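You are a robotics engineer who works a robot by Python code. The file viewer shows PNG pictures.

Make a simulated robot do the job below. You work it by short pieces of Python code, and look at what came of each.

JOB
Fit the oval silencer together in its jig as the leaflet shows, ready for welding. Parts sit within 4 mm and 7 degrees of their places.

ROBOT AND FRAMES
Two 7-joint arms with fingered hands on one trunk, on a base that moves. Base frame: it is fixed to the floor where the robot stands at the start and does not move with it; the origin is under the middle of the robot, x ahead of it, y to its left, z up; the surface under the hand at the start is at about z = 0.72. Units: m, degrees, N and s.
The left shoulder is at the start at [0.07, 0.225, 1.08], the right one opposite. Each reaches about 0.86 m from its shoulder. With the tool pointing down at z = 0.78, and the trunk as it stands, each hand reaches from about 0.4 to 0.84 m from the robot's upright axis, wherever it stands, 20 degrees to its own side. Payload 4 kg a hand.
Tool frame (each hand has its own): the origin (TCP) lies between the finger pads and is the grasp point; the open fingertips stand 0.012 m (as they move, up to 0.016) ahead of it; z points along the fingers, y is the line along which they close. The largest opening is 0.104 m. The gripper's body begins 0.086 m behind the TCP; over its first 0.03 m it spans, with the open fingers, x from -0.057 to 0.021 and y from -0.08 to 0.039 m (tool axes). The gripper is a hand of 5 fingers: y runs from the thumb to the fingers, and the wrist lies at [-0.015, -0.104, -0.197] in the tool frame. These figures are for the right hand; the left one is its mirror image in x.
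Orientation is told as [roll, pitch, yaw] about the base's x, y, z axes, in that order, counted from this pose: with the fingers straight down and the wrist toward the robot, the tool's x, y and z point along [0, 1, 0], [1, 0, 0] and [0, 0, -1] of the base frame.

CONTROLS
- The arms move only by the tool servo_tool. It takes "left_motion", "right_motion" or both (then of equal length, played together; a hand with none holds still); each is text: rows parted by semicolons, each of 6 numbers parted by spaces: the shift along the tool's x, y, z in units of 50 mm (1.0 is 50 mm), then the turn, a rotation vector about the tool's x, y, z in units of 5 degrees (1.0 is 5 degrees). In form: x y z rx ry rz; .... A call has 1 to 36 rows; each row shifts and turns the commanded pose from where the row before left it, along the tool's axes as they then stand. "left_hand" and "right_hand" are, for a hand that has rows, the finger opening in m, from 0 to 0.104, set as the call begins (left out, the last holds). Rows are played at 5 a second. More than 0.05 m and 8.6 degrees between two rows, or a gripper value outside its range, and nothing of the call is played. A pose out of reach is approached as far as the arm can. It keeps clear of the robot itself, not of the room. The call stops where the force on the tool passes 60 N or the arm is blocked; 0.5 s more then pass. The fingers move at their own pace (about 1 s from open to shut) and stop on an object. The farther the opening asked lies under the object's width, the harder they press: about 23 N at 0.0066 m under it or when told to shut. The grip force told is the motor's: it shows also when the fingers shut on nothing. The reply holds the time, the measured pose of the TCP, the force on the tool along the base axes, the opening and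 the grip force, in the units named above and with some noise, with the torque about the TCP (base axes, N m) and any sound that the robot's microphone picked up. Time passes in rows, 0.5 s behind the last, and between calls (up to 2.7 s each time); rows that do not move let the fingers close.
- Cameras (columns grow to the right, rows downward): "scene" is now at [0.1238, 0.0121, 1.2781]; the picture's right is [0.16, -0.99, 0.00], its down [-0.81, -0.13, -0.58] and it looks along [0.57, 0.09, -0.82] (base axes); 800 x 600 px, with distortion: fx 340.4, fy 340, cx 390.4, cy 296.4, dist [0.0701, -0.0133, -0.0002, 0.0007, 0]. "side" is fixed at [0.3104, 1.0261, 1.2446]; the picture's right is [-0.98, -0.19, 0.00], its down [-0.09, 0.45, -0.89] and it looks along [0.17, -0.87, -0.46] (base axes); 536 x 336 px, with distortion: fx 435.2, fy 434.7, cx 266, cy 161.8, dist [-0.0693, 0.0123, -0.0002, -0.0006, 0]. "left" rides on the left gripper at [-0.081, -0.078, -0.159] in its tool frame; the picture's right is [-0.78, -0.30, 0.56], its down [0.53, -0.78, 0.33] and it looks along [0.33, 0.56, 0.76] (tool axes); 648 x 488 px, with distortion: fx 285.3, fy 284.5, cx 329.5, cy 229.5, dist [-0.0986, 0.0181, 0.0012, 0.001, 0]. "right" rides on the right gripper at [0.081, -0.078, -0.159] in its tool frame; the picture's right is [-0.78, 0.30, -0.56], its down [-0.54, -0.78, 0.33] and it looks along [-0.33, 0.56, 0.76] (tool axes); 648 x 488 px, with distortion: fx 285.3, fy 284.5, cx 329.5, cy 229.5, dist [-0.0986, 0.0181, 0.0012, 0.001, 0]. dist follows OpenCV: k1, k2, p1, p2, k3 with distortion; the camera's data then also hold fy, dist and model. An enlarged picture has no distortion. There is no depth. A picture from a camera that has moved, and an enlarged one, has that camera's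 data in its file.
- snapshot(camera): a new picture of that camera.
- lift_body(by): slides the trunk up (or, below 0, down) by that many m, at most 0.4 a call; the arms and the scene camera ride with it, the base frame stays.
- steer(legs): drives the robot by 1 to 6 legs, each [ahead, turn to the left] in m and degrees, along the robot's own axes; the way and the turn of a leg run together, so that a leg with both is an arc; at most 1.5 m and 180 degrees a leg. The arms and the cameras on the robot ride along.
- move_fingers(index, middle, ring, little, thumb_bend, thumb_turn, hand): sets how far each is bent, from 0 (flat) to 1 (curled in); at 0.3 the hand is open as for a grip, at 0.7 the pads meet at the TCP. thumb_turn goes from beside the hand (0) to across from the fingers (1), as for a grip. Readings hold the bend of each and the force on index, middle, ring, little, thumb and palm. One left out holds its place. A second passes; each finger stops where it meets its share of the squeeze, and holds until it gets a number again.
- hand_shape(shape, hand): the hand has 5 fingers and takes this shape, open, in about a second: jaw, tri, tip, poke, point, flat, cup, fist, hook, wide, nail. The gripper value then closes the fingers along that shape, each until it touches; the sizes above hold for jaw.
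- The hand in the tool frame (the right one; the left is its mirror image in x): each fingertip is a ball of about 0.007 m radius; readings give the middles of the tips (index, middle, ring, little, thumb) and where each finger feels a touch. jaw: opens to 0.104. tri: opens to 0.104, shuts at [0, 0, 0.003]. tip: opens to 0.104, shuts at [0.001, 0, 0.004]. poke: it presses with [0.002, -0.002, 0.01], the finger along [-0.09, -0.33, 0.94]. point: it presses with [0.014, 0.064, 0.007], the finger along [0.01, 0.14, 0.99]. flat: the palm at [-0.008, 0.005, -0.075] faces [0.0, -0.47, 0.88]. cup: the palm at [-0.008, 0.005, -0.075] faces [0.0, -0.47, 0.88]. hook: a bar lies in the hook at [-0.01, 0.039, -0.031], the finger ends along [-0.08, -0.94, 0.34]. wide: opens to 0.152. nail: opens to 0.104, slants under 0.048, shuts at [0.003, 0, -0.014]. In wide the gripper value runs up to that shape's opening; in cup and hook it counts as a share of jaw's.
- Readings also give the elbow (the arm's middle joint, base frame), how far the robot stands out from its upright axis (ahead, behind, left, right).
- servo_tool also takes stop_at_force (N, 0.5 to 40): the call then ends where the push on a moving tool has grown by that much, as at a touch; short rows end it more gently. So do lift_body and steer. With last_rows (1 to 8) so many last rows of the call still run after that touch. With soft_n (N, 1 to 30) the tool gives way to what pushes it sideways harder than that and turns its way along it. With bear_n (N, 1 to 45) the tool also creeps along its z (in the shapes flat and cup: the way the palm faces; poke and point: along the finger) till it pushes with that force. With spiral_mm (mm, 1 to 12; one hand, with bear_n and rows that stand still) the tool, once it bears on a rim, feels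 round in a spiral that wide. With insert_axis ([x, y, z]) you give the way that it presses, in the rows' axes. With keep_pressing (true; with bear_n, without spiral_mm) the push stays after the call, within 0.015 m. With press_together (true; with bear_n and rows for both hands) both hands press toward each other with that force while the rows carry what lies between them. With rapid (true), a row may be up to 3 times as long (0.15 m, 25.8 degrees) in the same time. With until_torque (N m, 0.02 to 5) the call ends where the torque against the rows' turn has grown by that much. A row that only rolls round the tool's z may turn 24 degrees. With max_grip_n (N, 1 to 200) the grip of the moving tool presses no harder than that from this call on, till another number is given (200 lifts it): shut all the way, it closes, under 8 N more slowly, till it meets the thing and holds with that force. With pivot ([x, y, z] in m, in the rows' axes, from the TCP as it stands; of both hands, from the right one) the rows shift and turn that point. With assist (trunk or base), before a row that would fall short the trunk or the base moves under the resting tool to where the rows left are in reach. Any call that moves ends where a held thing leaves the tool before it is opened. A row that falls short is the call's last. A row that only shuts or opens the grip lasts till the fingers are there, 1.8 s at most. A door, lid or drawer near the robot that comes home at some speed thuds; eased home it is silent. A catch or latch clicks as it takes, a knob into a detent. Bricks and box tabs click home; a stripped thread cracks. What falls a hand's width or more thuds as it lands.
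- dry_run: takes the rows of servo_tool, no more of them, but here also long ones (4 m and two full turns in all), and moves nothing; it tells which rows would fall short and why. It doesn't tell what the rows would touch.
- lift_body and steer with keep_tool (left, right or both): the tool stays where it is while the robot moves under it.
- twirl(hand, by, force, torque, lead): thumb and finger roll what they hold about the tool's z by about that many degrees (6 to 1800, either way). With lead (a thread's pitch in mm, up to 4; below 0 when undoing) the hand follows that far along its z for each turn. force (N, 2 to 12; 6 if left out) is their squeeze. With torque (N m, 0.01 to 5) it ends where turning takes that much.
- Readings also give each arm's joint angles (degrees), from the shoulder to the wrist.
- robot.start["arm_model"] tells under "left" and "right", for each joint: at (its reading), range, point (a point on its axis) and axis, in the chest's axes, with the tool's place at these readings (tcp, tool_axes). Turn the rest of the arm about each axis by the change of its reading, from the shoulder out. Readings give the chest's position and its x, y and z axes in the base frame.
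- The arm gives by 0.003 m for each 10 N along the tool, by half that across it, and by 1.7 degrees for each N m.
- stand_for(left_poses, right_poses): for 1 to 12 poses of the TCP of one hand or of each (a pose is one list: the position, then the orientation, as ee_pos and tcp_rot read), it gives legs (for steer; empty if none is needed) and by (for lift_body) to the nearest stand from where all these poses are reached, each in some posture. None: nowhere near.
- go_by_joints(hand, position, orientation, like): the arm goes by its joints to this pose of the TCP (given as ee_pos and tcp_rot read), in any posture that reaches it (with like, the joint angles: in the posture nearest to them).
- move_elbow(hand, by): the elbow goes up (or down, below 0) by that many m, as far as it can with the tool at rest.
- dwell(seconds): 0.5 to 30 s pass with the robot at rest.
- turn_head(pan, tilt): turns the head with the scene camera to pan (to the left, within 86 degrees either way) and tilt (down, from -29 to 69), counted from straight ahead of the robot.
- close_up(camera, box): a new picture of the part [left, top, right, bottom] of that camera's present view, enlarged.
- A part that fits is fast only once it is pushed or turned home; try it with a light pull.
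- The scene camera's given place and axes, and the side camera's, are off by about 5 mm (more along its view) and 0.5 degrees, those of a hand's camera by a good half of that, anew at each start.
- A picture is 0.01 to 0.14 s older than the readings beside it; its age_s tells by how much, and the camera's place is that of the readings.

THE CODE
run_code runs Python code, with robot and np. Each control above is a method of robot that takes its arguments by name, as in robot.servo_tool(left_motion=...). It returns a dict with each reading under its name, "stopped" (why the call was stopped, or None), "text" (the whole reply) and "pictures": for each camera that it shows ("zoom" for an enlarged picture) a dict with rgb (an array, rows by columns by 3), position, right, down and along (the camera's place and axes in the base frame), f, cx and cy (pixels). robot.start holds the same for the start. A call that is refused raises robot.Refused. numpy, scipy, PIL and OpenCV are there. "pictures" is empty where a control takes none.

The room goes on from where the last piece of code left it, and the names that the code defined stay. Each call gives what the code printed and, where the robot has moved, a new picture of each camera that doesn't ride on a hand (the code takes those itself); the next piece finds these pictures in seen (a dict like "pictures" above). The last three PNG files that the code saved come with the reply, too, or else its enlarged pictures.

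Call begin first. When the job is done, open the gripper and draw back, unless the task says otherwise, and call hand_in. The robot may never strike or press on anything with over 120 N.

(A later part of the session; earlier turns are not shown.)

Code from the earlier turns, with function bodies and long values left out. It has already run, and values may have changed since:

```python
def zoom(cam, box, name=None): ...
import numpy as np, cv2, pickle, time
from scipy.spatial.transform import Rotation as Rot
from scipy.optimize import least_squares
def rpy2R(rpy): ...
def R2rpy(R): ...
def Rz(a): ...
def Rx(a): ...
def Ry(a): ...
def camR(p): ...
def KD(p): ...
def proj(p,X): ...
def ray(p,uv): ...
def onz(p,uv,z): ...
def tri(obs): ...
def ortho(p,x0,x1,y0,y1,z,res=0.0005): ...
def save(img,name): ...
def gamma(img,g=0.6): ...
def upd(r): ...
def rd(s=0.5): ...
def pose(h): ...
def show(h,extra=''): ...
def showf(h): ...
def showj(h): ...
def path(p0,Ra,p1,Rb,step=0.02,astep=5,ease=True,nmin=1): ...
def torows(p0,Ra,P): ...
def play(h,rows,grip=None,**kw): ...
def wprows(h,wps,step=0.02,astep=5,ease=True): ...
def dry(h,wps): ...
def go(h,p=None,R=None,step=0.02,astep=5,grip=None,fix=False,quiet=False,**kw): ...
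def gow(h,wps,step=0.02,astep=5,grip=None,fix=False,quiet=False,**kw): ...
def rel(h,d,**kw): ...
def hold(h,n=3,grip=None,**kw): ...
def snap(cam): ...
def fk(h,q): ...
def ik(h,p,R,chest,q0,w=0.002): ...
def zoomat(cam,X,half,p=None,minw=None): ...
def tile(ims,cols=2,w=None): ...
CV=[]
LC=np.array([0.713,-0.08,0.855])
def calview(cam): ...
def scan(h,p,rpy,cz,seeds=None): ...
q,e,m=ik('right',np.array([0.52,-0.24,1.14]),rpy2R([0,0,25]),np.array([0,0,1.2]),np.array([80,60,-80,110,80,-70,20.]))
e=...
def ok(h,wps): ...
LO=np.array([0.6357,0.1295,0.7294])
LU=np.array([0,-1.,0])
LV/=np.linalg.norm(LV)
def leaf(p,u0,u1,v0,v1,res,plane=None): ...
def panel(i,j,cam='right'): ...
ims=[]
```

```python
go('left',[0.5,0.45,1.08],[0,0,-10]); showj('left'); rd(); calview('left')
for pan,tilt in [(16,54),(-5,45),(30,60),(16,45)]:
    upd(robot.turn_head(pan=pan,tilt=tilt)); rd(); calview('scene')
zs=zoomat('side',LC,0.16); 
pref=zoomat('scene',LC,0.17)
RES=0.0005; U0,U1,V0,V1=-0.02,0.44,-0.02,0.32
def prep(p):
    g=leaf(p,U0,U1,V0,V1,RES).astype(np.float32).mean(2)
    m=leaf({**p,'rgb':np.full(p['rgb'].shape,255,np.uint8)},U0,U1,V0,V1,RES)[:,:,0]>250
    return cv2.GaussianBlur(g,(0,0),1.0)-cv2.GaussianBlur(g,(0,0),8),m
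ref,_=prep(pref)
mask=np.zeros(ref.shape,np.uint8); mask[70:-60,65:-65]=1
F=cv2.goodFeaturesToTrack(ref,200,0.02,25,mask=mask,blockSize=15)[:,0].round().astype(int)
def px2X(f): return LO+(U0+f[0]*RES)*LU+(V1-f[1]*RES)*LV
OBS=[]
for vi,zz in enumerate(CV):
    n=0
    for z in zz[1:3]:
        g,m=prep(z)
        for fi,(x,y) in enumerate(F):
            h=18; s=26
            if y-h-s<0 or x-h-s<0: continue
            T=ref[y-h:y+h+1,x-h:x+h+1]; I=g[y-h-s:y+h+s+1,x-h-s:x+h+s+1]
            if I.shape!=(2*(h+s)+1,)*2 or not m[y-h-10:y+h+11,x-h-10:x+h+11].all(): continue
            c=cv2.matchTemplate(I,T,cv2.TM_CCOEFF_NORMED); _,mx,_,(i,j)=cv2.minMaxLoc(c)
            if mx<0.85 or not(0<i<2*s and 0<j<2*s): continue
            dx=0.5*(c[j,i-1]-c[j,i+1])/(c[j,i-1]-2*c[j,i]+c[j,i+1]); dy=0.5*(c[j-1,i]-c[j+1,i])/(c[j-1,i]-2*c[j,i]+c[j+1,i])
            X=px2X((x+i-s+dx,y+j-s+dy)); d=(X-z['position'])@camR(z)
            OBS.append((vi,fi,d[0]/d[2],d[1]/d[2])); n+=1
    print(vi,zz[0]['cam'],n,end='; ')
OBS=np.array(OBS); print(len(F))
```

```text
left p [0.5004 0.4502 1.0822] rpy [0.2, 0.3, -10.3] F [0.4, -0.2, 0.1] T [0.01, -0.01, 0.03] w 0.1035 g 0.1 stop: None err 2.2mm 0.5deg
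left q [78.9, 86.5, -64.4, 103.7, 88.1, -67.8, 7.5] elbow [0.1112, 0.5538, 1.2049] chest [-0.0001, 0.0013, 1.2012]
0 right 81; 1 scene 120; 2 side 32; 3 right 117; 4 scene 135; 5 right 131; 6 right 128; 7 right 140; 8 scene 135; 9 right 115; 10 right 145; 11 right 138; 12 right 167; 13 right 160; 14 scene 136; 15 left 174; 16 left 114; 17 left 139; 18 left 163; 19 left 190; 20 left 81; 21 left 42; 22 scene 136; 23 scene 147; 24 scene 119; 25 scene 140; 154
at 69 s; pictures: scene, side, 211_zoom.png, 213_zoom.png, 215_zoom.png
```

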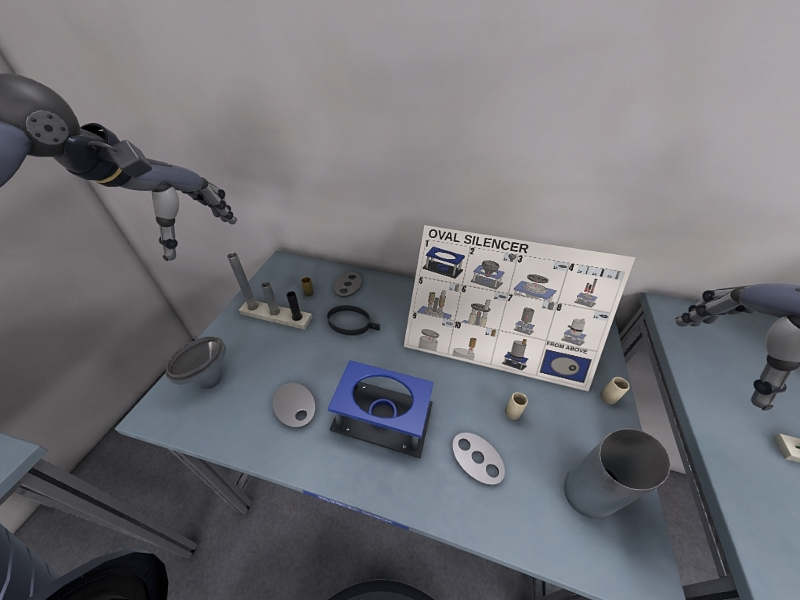

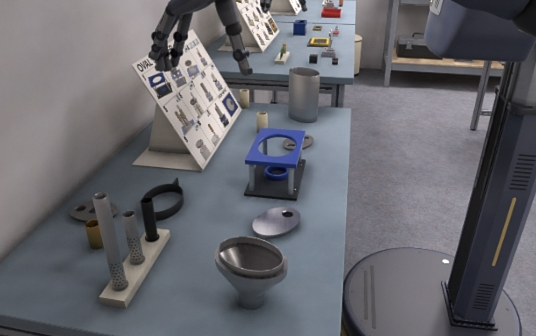

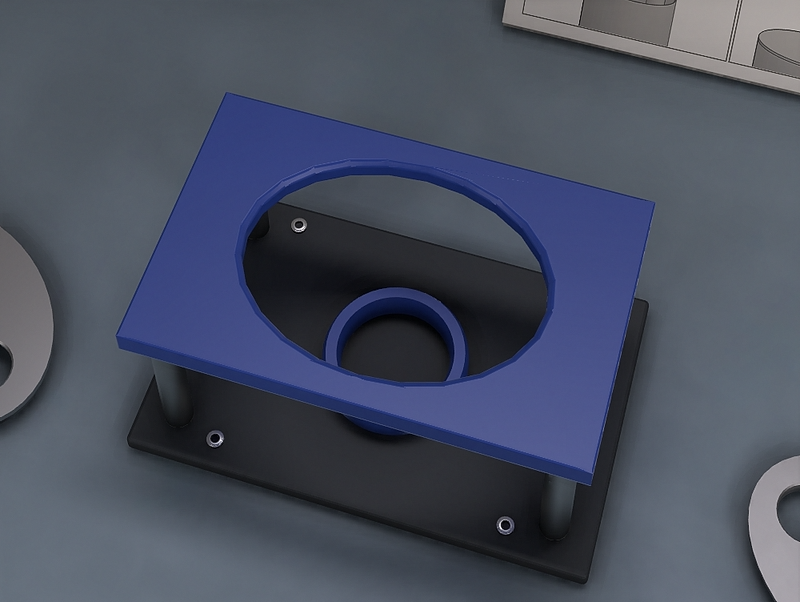

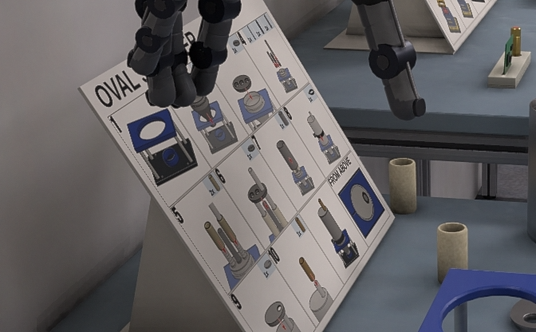

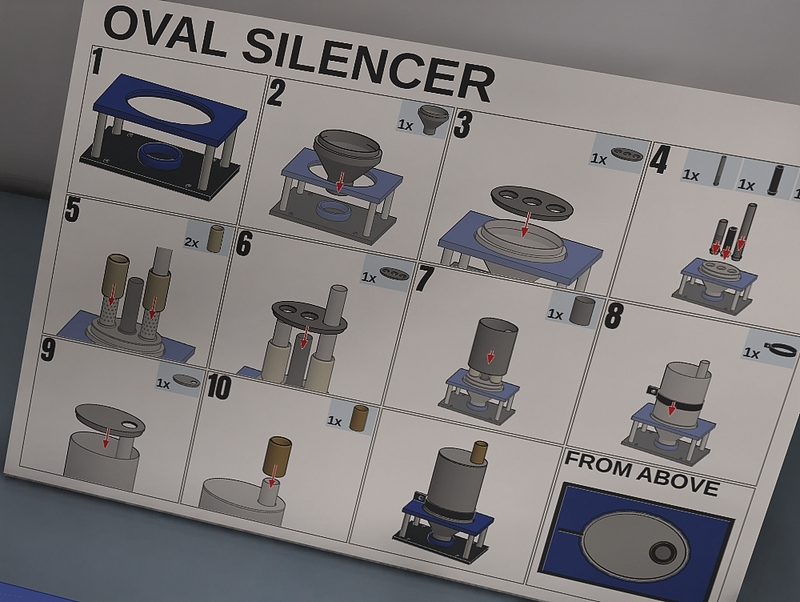

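```python
from scipy.sparse import lil_matrix
cams=['right','left','scene','side']
vi=OBS[:,0].astype(int); fi=OBS[:,1].astype(int)
VP=np.array([zz[1]['position'] if len(zz)>1 else zz[0]['position'] for zz in CV]); VR=np.array([camR(zz[0]) for zz in CV]); VC=np.array([cams.index(zz[0]['cam']) for zz in CV])
uv0=np.array([[U0+f[0]*RES,V1-f[1]*RES] for f in F]); LN=np.cross(LU,LV); nF=len(F); nV=len(CV)
def unpack(x):
    c=x[:24].reshape(4,6); pl=x[24:27]; uv=x[27:27+2*nF].reshape(-1,2); dv=x[27+2*nF:].reshape(-1,6)
    X=LO+uv[:,:1]*LU+uv[:,1:]*LV+(pl[0]+pl[1]*uv[:,:1]+pl[2]*uv[:,1:])*LN
    return c,X,dv
def res(x,sp,sr):
    c,X,dv=unpack(x)
    Rc=VR@Rot.from_rotvec(c[VC,:3]+dv[:,:3]).as_matrix(); P=VP+np.einsum('vij,vj->vi',VR,c[VC,3:])+dv[:,3:]
    d=np.einsum('nji,nj->ni',Rc[vi],X[fi]-P[vi])
    r=np.c_[d[:,0]/d[:,2]-OBS[:,2],d[:,1]/d[:,2]-OBS[:,3]]/0.0004
    return np.r_[r.ravel(),(c[:,:3]/0.01).ravel(),(c[:,3:]/0.005).ravel(),(dv[:,:3]/sr).ravel(),(dv[:,3:]/sp).ravel()]
def gn(f,x,it=6,nrob=0):
    for k in range(it):
        r=f(x); J=np.array([(f(x+1e-6*e)-r)/1e-6 for e in np.eye(len(x))]).T
        w=np.ones(len(r)); 
        if k>0: w[:nrob]=1/(1+(r[:nrob]/max(1.5,8/k))**2)
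        H=J.T@(J*w[:,None]); x=x-np.linalg.solve(H+1e-6*np.eye(len(x)),J.T@(w*r))
    return x,np.linalg.inv(H+1e-6*np.eye(len(x)))
x0=np.r_[np.zeros(27),uv0.ravel(),np.zeros(6*nV)]
for sp,sr in [(1e-5,1e-5),(0.0005,0.001)]:
    x,C=gn(lambda x:res(x,sp,sr),x0,6,2*len(OBS)); c,X,dv=unpack(x)
    r=res(x,sp,sr)[:2*len(OBS)].reshape(-1,2)*0.4
    print('sp',sp,'median res mrad',np.median(np.linalg.norm(r,axis=1)))
    for k in range(4): print(cams[k],np.degrees(c[k,:3]),c[k,3:]*1000,'sd',np.sqrt(np.diag(C))[6*k+3:6*k+6]*1000)
    for v in range(nV): print(v,cams[VC[v]],np.round(np.median(r[vi==v],0),2),np.round(np.median(np.linalg.norm(r[vi==v],axis=1)),2),np.round(dv[v,:3]*1000,2) if sp>1e-4 else '',np.round(dv[v,3:]*1000,2) if sp>1e-4 else '')
    if sp<1e-4: xfix=x
```

```text
sp 1e-05 median res mrad 0.7112482573704074
right [ 0.0164 -0.07    0.0775] [ 1.9314  0.678  -3.0923] sd [0.0574 0.0503 0.0288]
left [-0.0208  0.0231 -0.006 ] [-1.2779 -0.8896  2.1473] sd [0.0547 0.042  0.0382]
scene [ 0.27    0.0742 -0.5778] [ 0.8277 -1.1394  0.2424] sd [0.1793 0.2453 0.0793]
side [-0.3172 -0.0236  0.3049] [ 4.9509 -2.0795  1.678 ] sd [2.6881 2.5907 1.5362]
0 right [-0.05 -0.29] 0.39  
1 scene [ 0.03 -0.12] 0.18  
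2 side [-0.    0.01] 0.11  
3 right [0.25 0.84] 0.92  
4 scene [ 0.08 -0.05] 0.14  
5 right [-0.04 -1.59] 1.63  
6 right [-0.33 -0.55] 0.71  
7 right [ 4.45 -1.12] 4.59  
8 scene [ 0.01 -0.04] 0.13  
9 right [-0.43  0.19] 0.57  
10 right [-2.7   0.56] 2.81  
11 right [0.96 0.83] 1.3  
12 right [-0.31  0.15] 0.61  
13 right [ 0.26 -0.32] 0.47  
14 scene [0.07 0.05] 0.14  
15 left [ 2.29 -0.7 ] 2.43  
16 left [-0.23  1.29] 1.34  
17 left [ 1.09 -2.86] 3.07  
18 left [-2.36  0.8 ] 2.51  
19 left [0.77 0.08] 0.94  
20 left [-2.36 -0.19] 2.38  
21 left [-0.67  0.63] 0.93  
22 scene [ 0.06 -0.03] 0.14  
23 scene [-0.12  0.11] 0.19  
24 scene [0.1  0.04] 0.17  
25 scene [-0.09 -0.05] 0.17  
sp 0.0005 median res mrad 0.11354712563156147
right [-0.1146 -0.0084  0.1023] [ 1.1978  0.2073 -2.2742] sd [0.4396 0.3587 0.5387]
left [-0.0226  0.06    0.0256] [-1.058  -0.802   2.5569] sd [0.4761 0.3857 0.5264]
scene [ 0.3015  0.1306 -0.5477] [ 0.4145 -0.0602  1.0262] sd [0.6059 0.7179 0.7224]
side [-0.2652  0.1361  0.2953] [ 1.866   0.6986 -1.4603] sd [2.7612 2.6579 1.7974]
0 right [ 0.01 -0.01] 0.12 [ 1.36 -0.4   0.13] [-0.13 -0.25 -0.01]
1 scene [ 0. -0.] 0.09 [ 0.01 -0.02  0.11] [ 0.04 -0.    0.04]
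2 side [-0.01  0.  ] 0.07 [-0.05  0.02  0.05] [-0.02  0.01  0.  ]
3 right [0.01 0.01] 0.13 [ 0.15 -0.07 -1.11] [-0.06 -0.18  0.07]
4 scene [ 0.01 -0.  ] 0.08 [ 0.07  0.11 -0.07] [-0.23  0.04  0.18]
5 right [-0.    0.01] 0.12 [ 0.03 -0.08  1.89] [ 0.6   0.38 -0.02]
6 right [-0. -0.] 0.13 [ 0.23 -0.35  0.01] [ 0.    0.08 -0.24]
7 right [0.   0.01] 0.11 [ 0.48  4.33 -2.09] [ 0.65  0.61 -0.26]
8 scene [0. 0.] 0.07 [ 0.04 -0.01 -0.08] [ 0.12 -0.01 -0.11]
9 right [-0.01 -0.02] 0.17 [-0.55 -0.57  1.41] [-0.18  0.1  -0.48]
10 right [ 0.   -0.02] 0.15 [-1.49 -1.93  0.12] [-0.22 -0.05 -0.52]
11 right [0.   0.01] 0.15 [-1.12  0.11 -0.38] [-0.31 -0.42  0.63]
12 right [ 0.01 -0.01] 0.18 [ 0.73 -0.47 -0.4 ] [-0.43  0.14  0.78]
13 right [ 0. -0.] 0.16 [ 0.18 -0.58  0.43] [-0.07  0.01  0.01]
14 scene [0. 0.] 0.08 [-0.02  0.03 -0.02] [ 0.04 -0.02 -0.05]
15 left [0. 0.] 0.1 [ 0.22  0.86 -0.07] [-0.83  0.18  0.04]
16 left [-0.01 -0.01] 0.11 [-0.52 -0.29  0.47] [ 0.73 -0.09 -0.63]
17 left [0.01 0.02] 0.11 [ 0.3   0.49 -1.08] [-0.73 -0.8   0.43]
18 left [0. 0.] 0.15 [-1.2  -0.5  -0.69] [ 0.99  0.06 -0.75]
19 left [-0. -0.] 0.18 [ 0.93 -0.16  1.08] [-0.48 -0.68  0.31]
20 left [-0.02 -0.02] 0.18 [0.89 0.21 0.67] [0.39 0.08 0.64]
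21 left [-0.04  0.05] 0.19 [-0.61 -0.6  -0.38] [0.07 0.7  0.05]
22 scene [ 0. -0.] 0.08 [0.05 0.01 0.01] [ 0.02 -0.   -0.02]
23 scene [ 0.   -0.01] 0.07 [-0.13  0.03 -0.05] [-0.15  0.07  0.04]
24 scene [ 0.   -0.01] 0.09 [ 0.02 -0.14  0.  ] [ 0.16 -0.01 -0.11]
25 scene [-0. -0.] 0.07 [ 0.    0.01 -0.  ] [ 0.01  0.03 -0.01]
at 69 s; pictures: none, as the robot has not moved
```

```python
CAL={cams[k]:c[k].copy() for k in range(4)}
lib4 = r'''
def cal(p,cam):
    p=dict(p); p['cam']=cam
    if 'raw' not in p: p['raw']=(np.array(p['position']),camR(p))
    P,R=p['raw']; c=CAL[cam]; Rn=R@Rot.from_rotvec(c[:3]).as_matrix()
    p['position']=P+R@c[3:]; p['right'],p['down'],p['along']=Rn.T
    return p
def snap(cam): return cal(robot.snapshot(camera=cam)['pictures'][cam],cam)
_zoomat=zoomat
def zat(cam,X,half,p=None): return cal(_zoomat(cam,X,half,p),cam)
def ell(c,a,b,yaw,t0=0,t1=360,n=72,tilt=(0,0)):
    t=np.radians(np.linspace(t0,t1,n)); P=np.c_[a*np.cos(t),b*np.sin(t),0*t]@Rz(yaw).T
    return P@Rot.from_rotvec(np.radians([tilt[0],tilt[1],0])).as_matrix().T+np.array(c,float)
def seg(a,b,n=20,m=0.0):
    t=np.linspace(m,1-m,n)[:,None]; return np.array(a)*(1-t)+np.array(b)*t
def overlay(p,curves,g=0.7,scale=1,col=None,dots=True):
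    im=gamma(p['rgb'],g)
    if scale!=1: im=cv2.resize(im,None,fx=scale,fy=scale,interpolation=cv2.INTER_CUBIC)
    im=np.ascontiguousarray(im); cols=[(255,0,0),(0,255,0),(255,255,0),(0,255,255),(255,0,255),(255,128,0)]
    for k,C in enumerate(curves):
        uv=(proj(p,C)+0.5)*scale-0.5
        for u in uv:
            if np.all(np.abs(u)<5000): cv2.circle(im,(int(u[0]*16),int(u[1]*16)),16,col or cols[k%6],-1,cv2.LINE_AA,4)
    return im
def grid(im,step=50):
    im=np.ascontiguousarray(im.copy())
    for x in range(0,im.shape[1],step):
        cv2.line(im,(x,0),(x,6),(255,255,0),1)
        if x%(2*step)==0: cv2.putText(im,str(x),(x+2,16),0,0.35,(255,255,0),1)
    for y in range(0,im.shape[0],step):
        cv2.line(im,(0,y),(6,y),(255,255,0),1)
        if y%(2*step)==0: cv2.putText(im,str(y),(8,y+4),0,0.35,(255,255,0),1)
    return im
from scipy.ndimage import map_coordinates
def edges(p,C,w,pol=0):
    if 'sm' not in p: p['sm']=cv2.GaussianBlur(np.sqrt(p['rgb'].astype(np.float32)+4)*16,(0,0),0.9)
    uv=proj(p,C); t=np.gradient(uv,axis=0); t/=np.linalg.norm(t,axis=1)[:,None]+1e-9; nrm=np.c_[t[:,1],-t[:,0]]
    s=np.arange(-w-1,w+1.01,0.5); prof=0
    for o in (-1.5,0,1.5):
        Q=uv[:,None,:]+s[None,:,None]*nrm[:,None,:]+o*t[:,None,:]
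        prof=prof+np.stack([map_coordinates(p['sm'][:,:,k],[Q[...,1],Q[...,0]],order=1,mode='nearest') for k in range(3)],-1)/3
    G=prof[:,2:]-prof[:,:-2]; s=s[1:-1]
    g=np.linalg.norm(G,axis=2)/1.73 if pol==0 else np.maximum(0,pol*G.mean(2))
    sc=g*np.exp(-0.5*(s/(w*1.0))**2); k=np.clip(sc.argmax(1),1,len(s)-2); i=np.arange(len(k))
    a,b,c=g[i,k-1],g[i,k],g[i,k+1]; den=a-2*b+c
    off=s[k]+0.5*np.clip(0.5*(a-c)/np.where(np.abs(den)<1e-6,-1e-6,den),-1,1)
    H,W=p['rgb'].shape[:2]; inside=(uv[:,0]>3)&(uv[:,0]<W-4)&(uv[:,1]>3)&(uv[:,1]<H-4)
    wt=np.clip((b-1.0)/4,0,1)*inside*(b>=a)*(b>=c)
    return uv+off[:,None]*nrm,nrm,wt
def efit(model,x0,ws=(8,5,3,2),prior=None,verbose=True):
    # model(x)-> list of (pic, curve[,pol]); x in mm / deg
    x=np.array(x0,float); x0=x.copy()
    for w in ws:
        M=model(x); E=[edges(m[0],m[1],w,m[2] if len(m)>2 else 0) for m in M]
        def f(x):
            r=[((proj(m[0],m[1])-e[0])*e[1]).sum(1)*e[2] for m,e in zip(model(x),E)]
            if prior is not None: r.append((x-x0)/np.array(prior))
            return np.concatenate(r)
        s=least_squares(f,x,loss='cauchy',f_scale=max(0.5,w/5),diff_step=None,x_scale=1.0); x=s.x
    if verbose:
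        out=[]
        for m,e in zip(model(x),E):
            r=((proj(m[0],m[1])-e[0])*e[1]).sum(1); g=e[2]>0.3
            out.append('%s %d/%d %.2f'%(m[0].get('cam','')[:2],(np.abs(r[g])<1).sum(),len(r),np.median(np.abs(r[g])) if g.any() else -1))
        print('fit',np.round(x,2),'|',', '.join(out))
    return x
def ovs(model,x,cols=2,w=None,g=0.7):
    M=model(x); pics=[]
    for m in M:
        if not any(m[0] is q for q in pics): pics.append(m[0])
    return tile([overlay(q,[m[1] for m in M if m[0] is q],g) for q in pics],cols,w)
'''
open('lib4.py','w').write(lib4); exec(lib4)
CVc=[[cal(z,zz[0]['cam']) for z in zz] for zz in CV]
upd(robot.turn_head(pan=16,tilt=54)); rd()
cs=zat('scene',[0.428,0.522,0.775],0.07); cd=zat('side',[0.428,0.522,0.775],0.065); cl=zat('left',[0.428,0.522,0.79],0.07)
save(tile([grid(gamma(x['rgb'])) for x in (cs,cd,cl)],2),'a.png')
```

```text
at 71 s; pictures: scene, side, a.png
```

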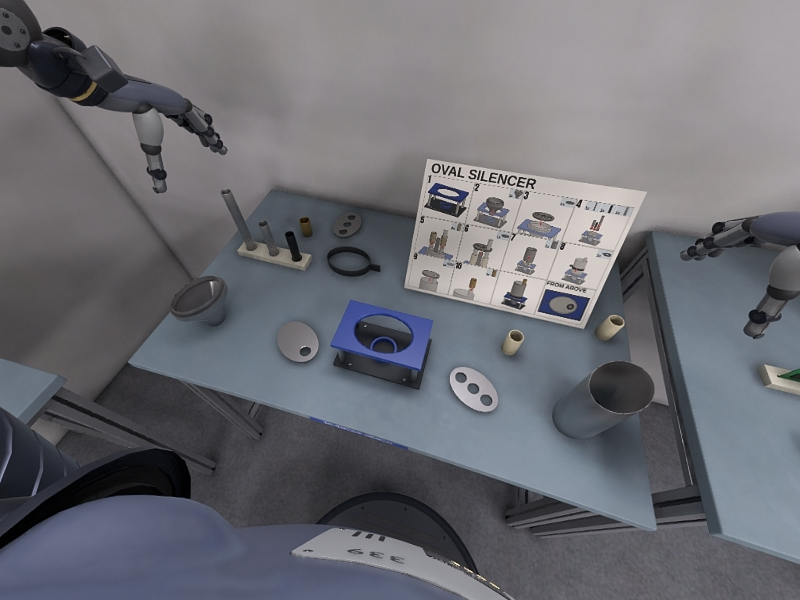

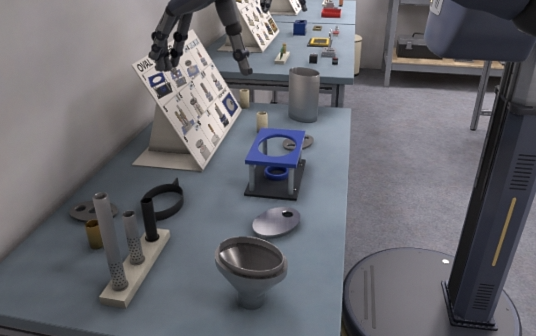

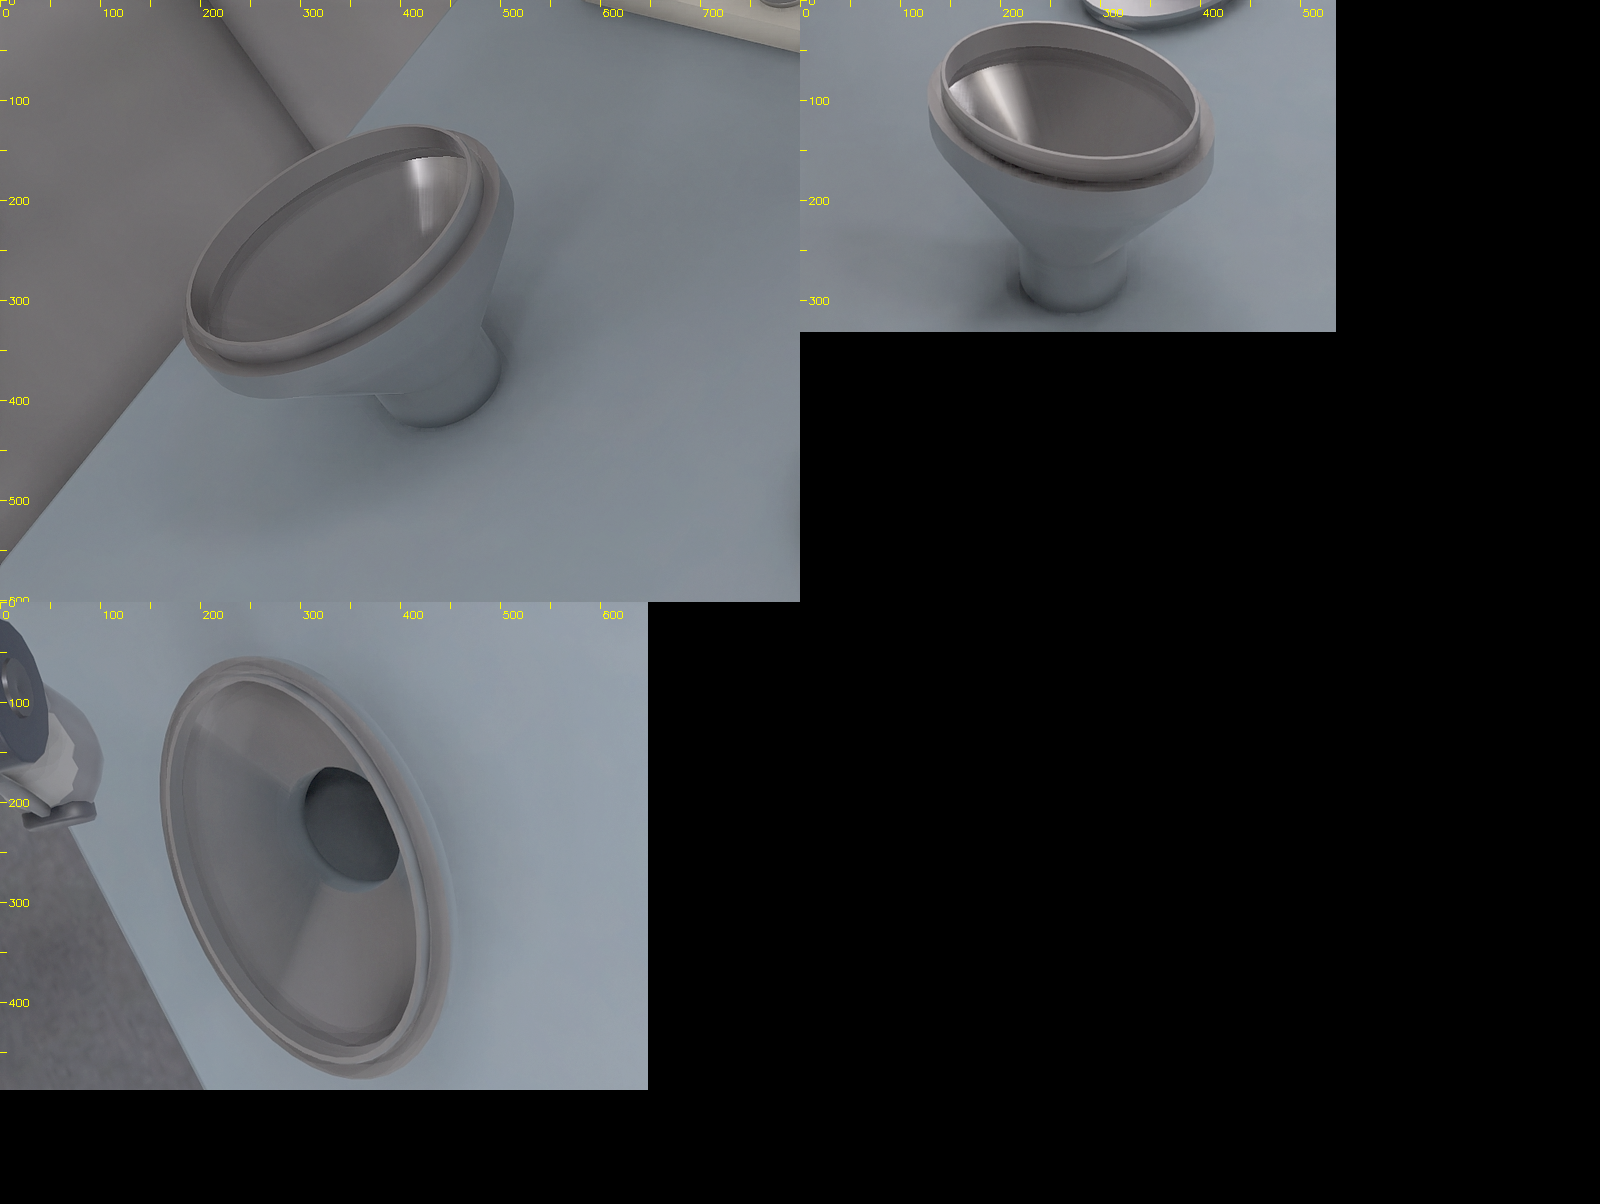

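```python
PARTS={'jig':([0.452,0.128,0.78],0.09),'cone':([0.428,0.522,0.775],0.065),'long':([0.643,0.551,0.90],0.03),'mid':([0.642,0.487,0.83],0.03),'black':([0.642,0.421,0.815],0.03),'rack':([0.642,0.487,0.75],0.08),
'brass':([0.749,0.4425,0.75],0.04),'baf2':([0.805,0.346,0.725],0.05),'band':([0.67,0.285,0.73],0.06),'cap':([0.42,0.32,0.725],0.055),'baf1':([0.418,-0.072,0.725],0.055),'sl1':([0.538,-0.132,0.75],0.04),'sl2':([0.637,-0.329,0.75],0.04),'shell':([0.43,-0.272,0.80],0.10)}
PV={k:[] for k in PARTS}
def collect(cam):
    p=snap(cam)
    for k,(X,h) in PARTS.items(): PV[k].append(zat(cam,X,h,p))
collect('side'); collect('scene')
go('left',[0.5,0.5,1.2],[0,-20,0]); go('right',[0.5,-0.35,1.2],[0,-20,10]); showj('left'); showj('right')
upd(robot.lift_body(by=-0.2)); rd(); show('left'); show('right')
collect('scene')
save(tile([grid(gamma(x['rgb'])) for x in PV['jig']]+[grid(gamma(PV['rack'][0]['rgb']))],2),'a.png')
```

```text
left p [0.4991 0.5    1.2005] rpy [-0.1, -20.4, 0.3] F [0.2, 0.0, 0.1] T [-0.01, -0.02, 0.03] w 0.1035 g 0.0 stop: None err 1.0mm 0.5deg
right p [ 0.4991 -0.3521  1.2006] rpy [0.1, -19.6, 10.2] F [0.2, -0.4, 0.8] T [0.0, -0.01, 0.01] w 0.1037 g 0.1 stop: None err 2.4mm 0.5deg
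left q [83.1, 95.2, -55.9, 105.7, 86.2, -59.8, 13.4] elbow [0.0577, 0.5565, 1.2107] chest [-0.0008, 0.0006, 1.1976]
right q [100.7, 85.8, -70.3, 120.1, 81.4, -64.6, 28.1] elbow [0.1113, -0.5517, 1.2103] chest [-0.0008, 0.0006, 1.1976]
left p [0.5003 0.4979 0.9995] rpy [-0.1, -20.3, 0.2] F [0.3, -0.1, 0.3] T [0.0, 0.01, -0.02] w 0.1035 g 0.1 stop: None 
right p [ 0.4995 -0.3521  0.9995] rpy [0.1, -19.6, 10.2] F [0.7, 0.3, 0.3] T [0.01, 0.01, 0.04] w 0.1037 g 0.1 stop: None
at 79 s; pictures: scene, side, a.png
```

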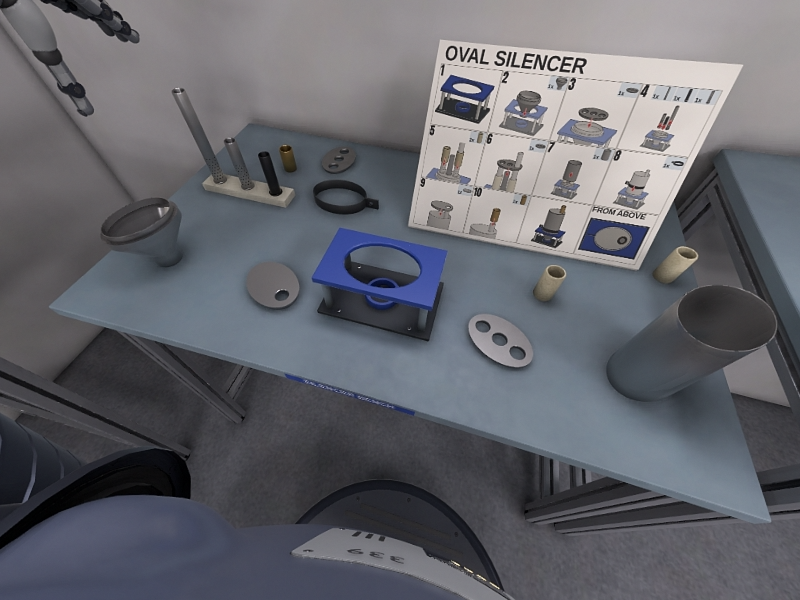

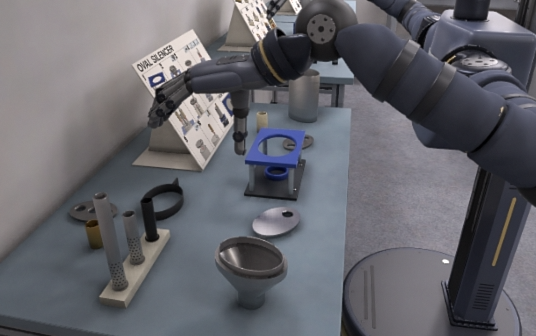

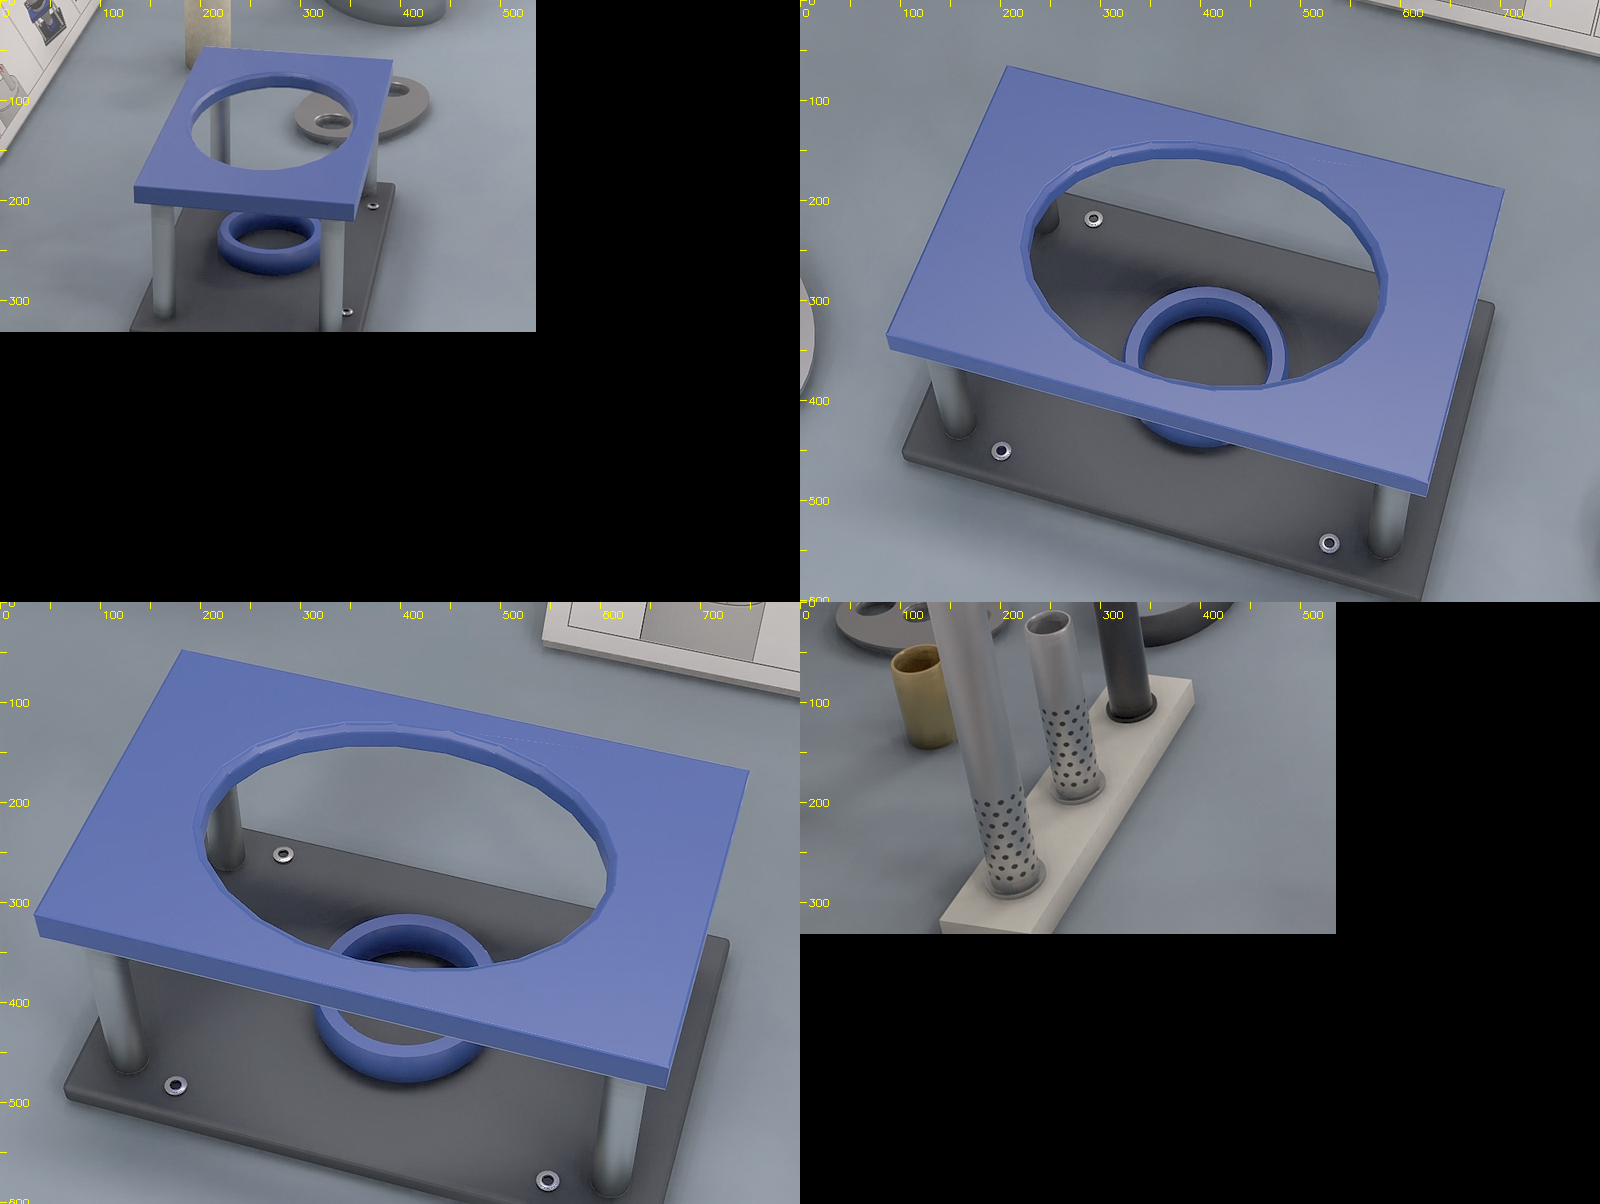

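```python
js,j1,j2=PV['jig']
for nm,a,b,c_ in [('FL',(355,206),(86,334),(33,311)),('BL',(134,185),(207,65),(182,47)),('BR',(203,46),(704,189),(750,168)),('FR',(393,60),(628,483),(668,465)),('screwFL',(347,312),(201,451),(175,483)),('screwFR',(373,206),(529,543),(547,578))]:
    print(nm,tri([(j1,b),(j2,c_)]),tri([(js,a),(j1,b),(j2,c_)]))
def jigm(x,pics=None):
    cx,cy,z,yaw,hx,hy,a,b=x; C=np.array([cx,cy,z])/1000; R=Rz(yaw)
    cs=[C+R@np.array([sx*hx,sy*hy,0])/1000 for sx,sy in [(-1,1),(1,1),(1,-1),(-1,-1)]]
    M=[]
    for p in pics or PV['jig']:
        for i in range(4): M.append((p,seg(cs[i],cs[(i+1)%4],25,0.05)))
    return M
xj=efit(jigm,[452,128,810,0,55,88,57,43],prior=[100]*8)
save(tile([grid(gamma(x['rgb'])) for k in ('long','mid','black','brass') for x in PV[k][:2]],4,480),'a.png')
```

```text
FL (array([0.3959, 0.2173, 0.8102]), [array([-0.3,  0.1]), array([ 0.3, -0.1])]) (array([0.3958, 0.2174, 0.8097]), [array([-0.8, -0.5]), array([-0.6,  0.7]), array([0. , 0.8])])
BL (array([0.5081, 0.2173, 0.8094]), [array([ 0., -0.]), array([-0.,  0.])]) (array([0.5073, 0.2168, 0.8104]), [array([0.1, 0.2]), array([0.1, 0.3]), array([-0. , -0.6])])
BR (array([0.5071, 0.0374, 0.81  ]), [array([0.8, 0.2]), array([-0.9, -0.2])]) (array([0.5071, 0.0374, 0.8102]), [array([0.3, 0.3]), array([ 0.9, -0.2]), array([-0.7, -0.7])])
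FR (array([0.3954, 0.0377, 0.8102]), [array([-0.2, -0. ]), array([0.2, 0. ])]) (array([0.3955, 0.0377, 0.8102]), [array([0.2, 0.1]), array([-0.1, -0.2]), array([ 0.3, -0.2])])
screwFL (array([0.4014, 0.1875, 0.7298]), [array([-0.,  0.]), array([ 0., -0.])]) (array([0.4013, 0.1874, 0.7298]), [array([-0.4, -0.3]), array([-0.2,  0.4]), array([-0.2,  0.4])])
screwFR (array([0.4014, 0.0676, 0.7295]), [array([-0.1, -0. ]), array([0.1, 0. ])]) (array([0.4011, 0.0675, 0.73  ]), [array([-0.2, -0.1]), array([-0.2,  0.2]), array([0.1, 0. ])])
fit [451.37 127.23 810.34  -0.02  56.07  90.    57.    43.  ] | si 19/25 0.38, si 19/25 0.48, si 23/25 0.08, si 13/25 0.25, sc 22/25 0.49, sc 24/25 0.18, sc 23/25 0.49, sc 0/25 -1.00, sc 21/25 0.22, sc 3/25 1.17, sc 15/25 0.20, sc 19/25 0.09
at 79 s; pictures: a.png
```

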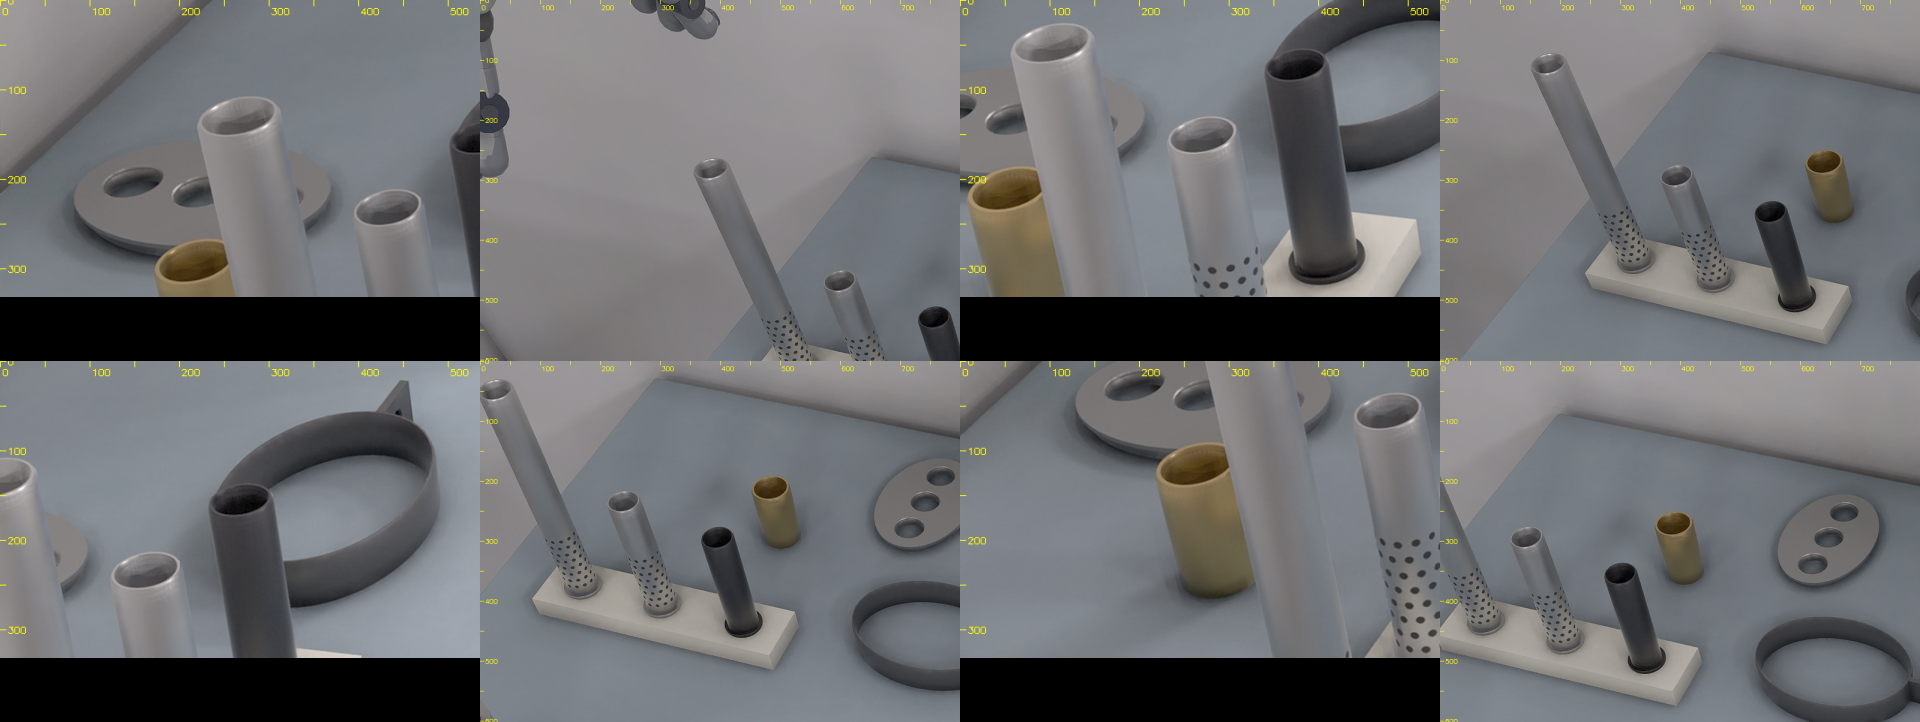

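```python
lib5 = r'''
def sil(p,A,B,r,n=20):
    A=np.array(A,float);B=np.array(B,float); u=(B-A)/np.linalg.norm(B-A); v=p['position']-A; v=v-u*(v@u); d=np.linalg.norm(v); v/=d; w=np.cross(u,v)
    s=r/d; c=np.sqrt(1-s*s)
    return [seg(A+r*(s*v+k*c*w),B+r*(s*v+k*c*w),n) for k in (1,-1)]
def viewang(p,c): d=p['position']-np.array(c); return np.degrees(np.arctan2(d[1],d[0]))
def arc(p,c,a,b,yaw,near=True,half=70,n=24,tilt=(0,0)):
    d=Rz(-yaw)@(p['position']-np.array(c)); t=np.degrees(np.arctan2(d[1]/b,d[0]/a))+(0 if near else 180)
    return ell(c,a,b,yaw,t-half,t+half,n,tilt)
'''
open('lib5.py','w').write(lib5); exec(lib5)
def cylm(pics,z0,bottom=False):
    def m(x):
        cx,cy,zt,r=x[:4]/1000; M=[]
        for p in pics:
            for s in sil(p,[cx,cy,z0],[cx,cy,zt-0.004],r): M.append((p,s))
            M.append((p,arc(p,[cx,cy,zt-0.0005],r-0.0003,r-0.0003,0,False,60)))
            if bottom: M.append((p,arc(p,[cx,cy,x[4]/1000],r-0.0003,r-0.0003,0,True,50)))
        return M
    return m
FIT={}; ims=[]
for k,x0,z0 in [('long',[643,551,910,10],0.85),('mid',[642,487,838,10],0.79),('black',[642,421,822,10],0.76),('brass',[749,443,770,14],0.73),('sl1',[537,-132,780,14.5],0.73),('sl2',[636,-329,780,14.5],0.73)]:
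    m=cylm(PV[k],z0); print(k,end=' '); FIT[k]=efit(m,x0,ws=(10,6,3,2)); 
    for p in PV[k]:
        im=overlay(p,[q[1] for q in m(FIT[k]) if q[0] is p]); u=proj(p,FIT[k][:3]/1000)[0].astype(int)
        im=np.pad(im,((150,250),(150,150),(0,0)))[u[1]+100:u[1]+350,u[0]+50:u[0]+250]; ims.append(im)
save(tile(ims,9),'a.png')
save(tile([grid(gamma(x['rgb'])) for k in ('baf1','cap') for x in PV[k]],3),'b.png')
```

```text
long fit [642.25 551.74 911.22  10.95] | si 7/20 0.30, si 14/20 0.15, si 19/24 0.52, sc 20/20 0.08, sc 20/20 0.05, sc 19/24 0.27, sc 20/20 0.05, sc 20/20 0.11, sc 18/24 0.56
mid fit [642.03 486.64 835.73  10.91] | si 9/20 0.22, si 17/20 0.05, si 13/24 0.55, sc 20/20 0.04, sc 18/20 0.08, sc 7/24 1.04, sc 15/20 0.03, sc 19/20 0.05, sc 12/24 0.89
black fit [641.85 421.65 821.59  10.79] | si 13/20 0.54, si 16/20 0.15, si 4/24 1.67, sc 20/20 0.07, sc 15/20 0.18, sc 19/24 0.29, sc 16/20 0.25, sc 11/20 0.14, sc 21/24 0.28
brass fit [748.06 442.71 769.39  14.25] | si 0/20 -1.00, si 12/20 0.18, si 12/24 0.47, sc 15/20 0.07, sc 9/20 0.32, sc 18/24 0.51, sc 17/20 0.19, sc 8/20 0.33, sc 10/24 0.60
sl1 fit [ 538.41 -133.42  780.     15.73] | si 18/20 0.07, si 14/20 0.05, si 14/24 0.15, sc 17/20 0.11, sc 16/20 0.17, sc 20/24 0.14, sc 12/20 0.23, sc 18/20 0.11, sc 16/24 0.44
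sl2 fit [ 636.45 -328.45  780.52   15.74] | si 20/20 0.06, si 13/20 0.14, si 0/24 1.72, sc 16/20 0.16, sc 15/20 0.21, sc 18/24 0.20, sc 13/20 0.17, sc 18/20 0.09, sc 18/24 0.18
at 79 s; pictures: a.png
```

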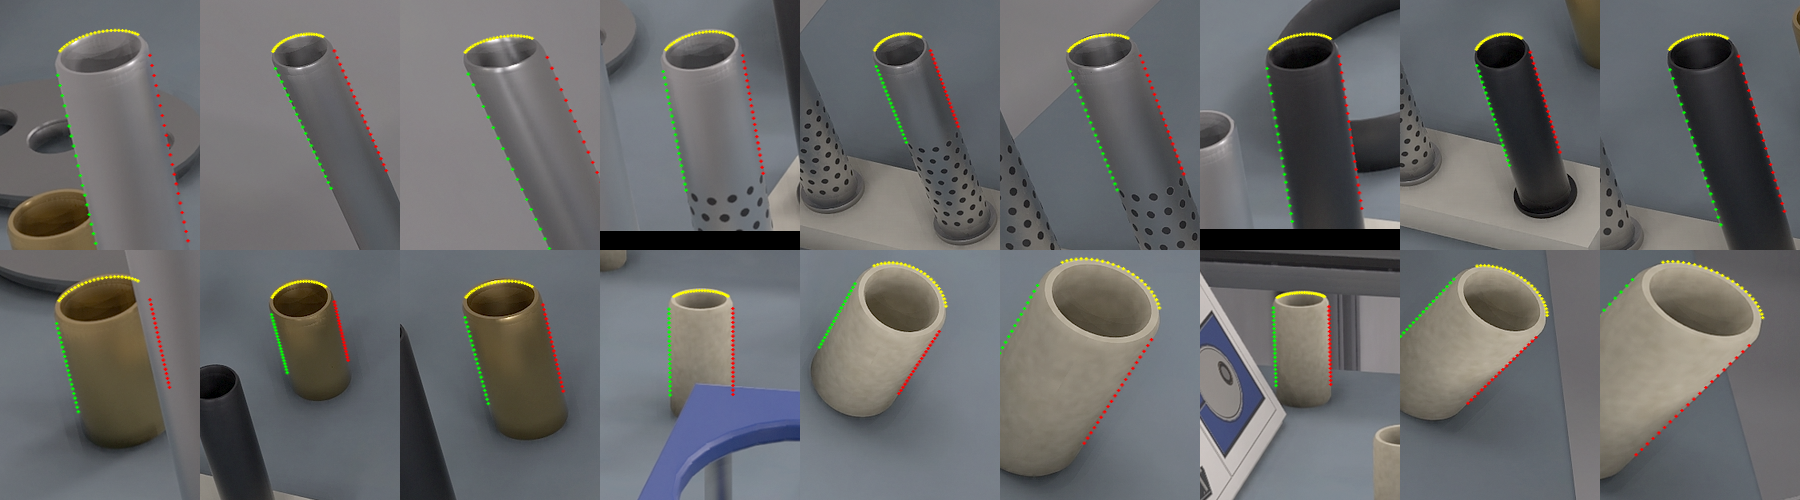

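```python
def crop(p,X,hw,hh,scale=1.0):
    u=proj(p,X)[0]; x0=int(u[0]-hw); y0=int(u[1]-hh); q=dict(p); q.pop('sm',None)
    im=np.pad(p['rgb'],((1000,1000),(1000,1000),(0,0)))[y0+1000:y0+1000+2*hh,x0+1000:x0+1000+2*hw]
    q['rgb']=cv2.resize(im,None,fx=scale,fy=scale,interpolation=cv2.INTER_CUBIC) if scale!=1 else im.copy()
    q['f']=p['f']*scale; q['cx']=(p['cx']-x0+0.5)*scale-0.5; q['cy']=(p['cy']-y0+0.5)*scale-0.5
    if 'fy' in p: q['fy']=p['fy']*scale
    return q
def cropm(p,X,half,size=400,asp=1.0):
    d=(np.array(X)-p['position'])@p['along']; hw=int(half/d*p['f']); return crop(p,X,hw,int(hw*asp),size/(2*hw))
ims=[]
for k in ('baf1','cap','baf2'):
    for p in PV[k]: ims.append(grid(gamma(cropm(p,PARTS[k][0],0.07,560,0.7)['rgb'],0.7)))
save(tile(ims,3),'a.png')
```

```text
at 79 s; pictures: a.png
```

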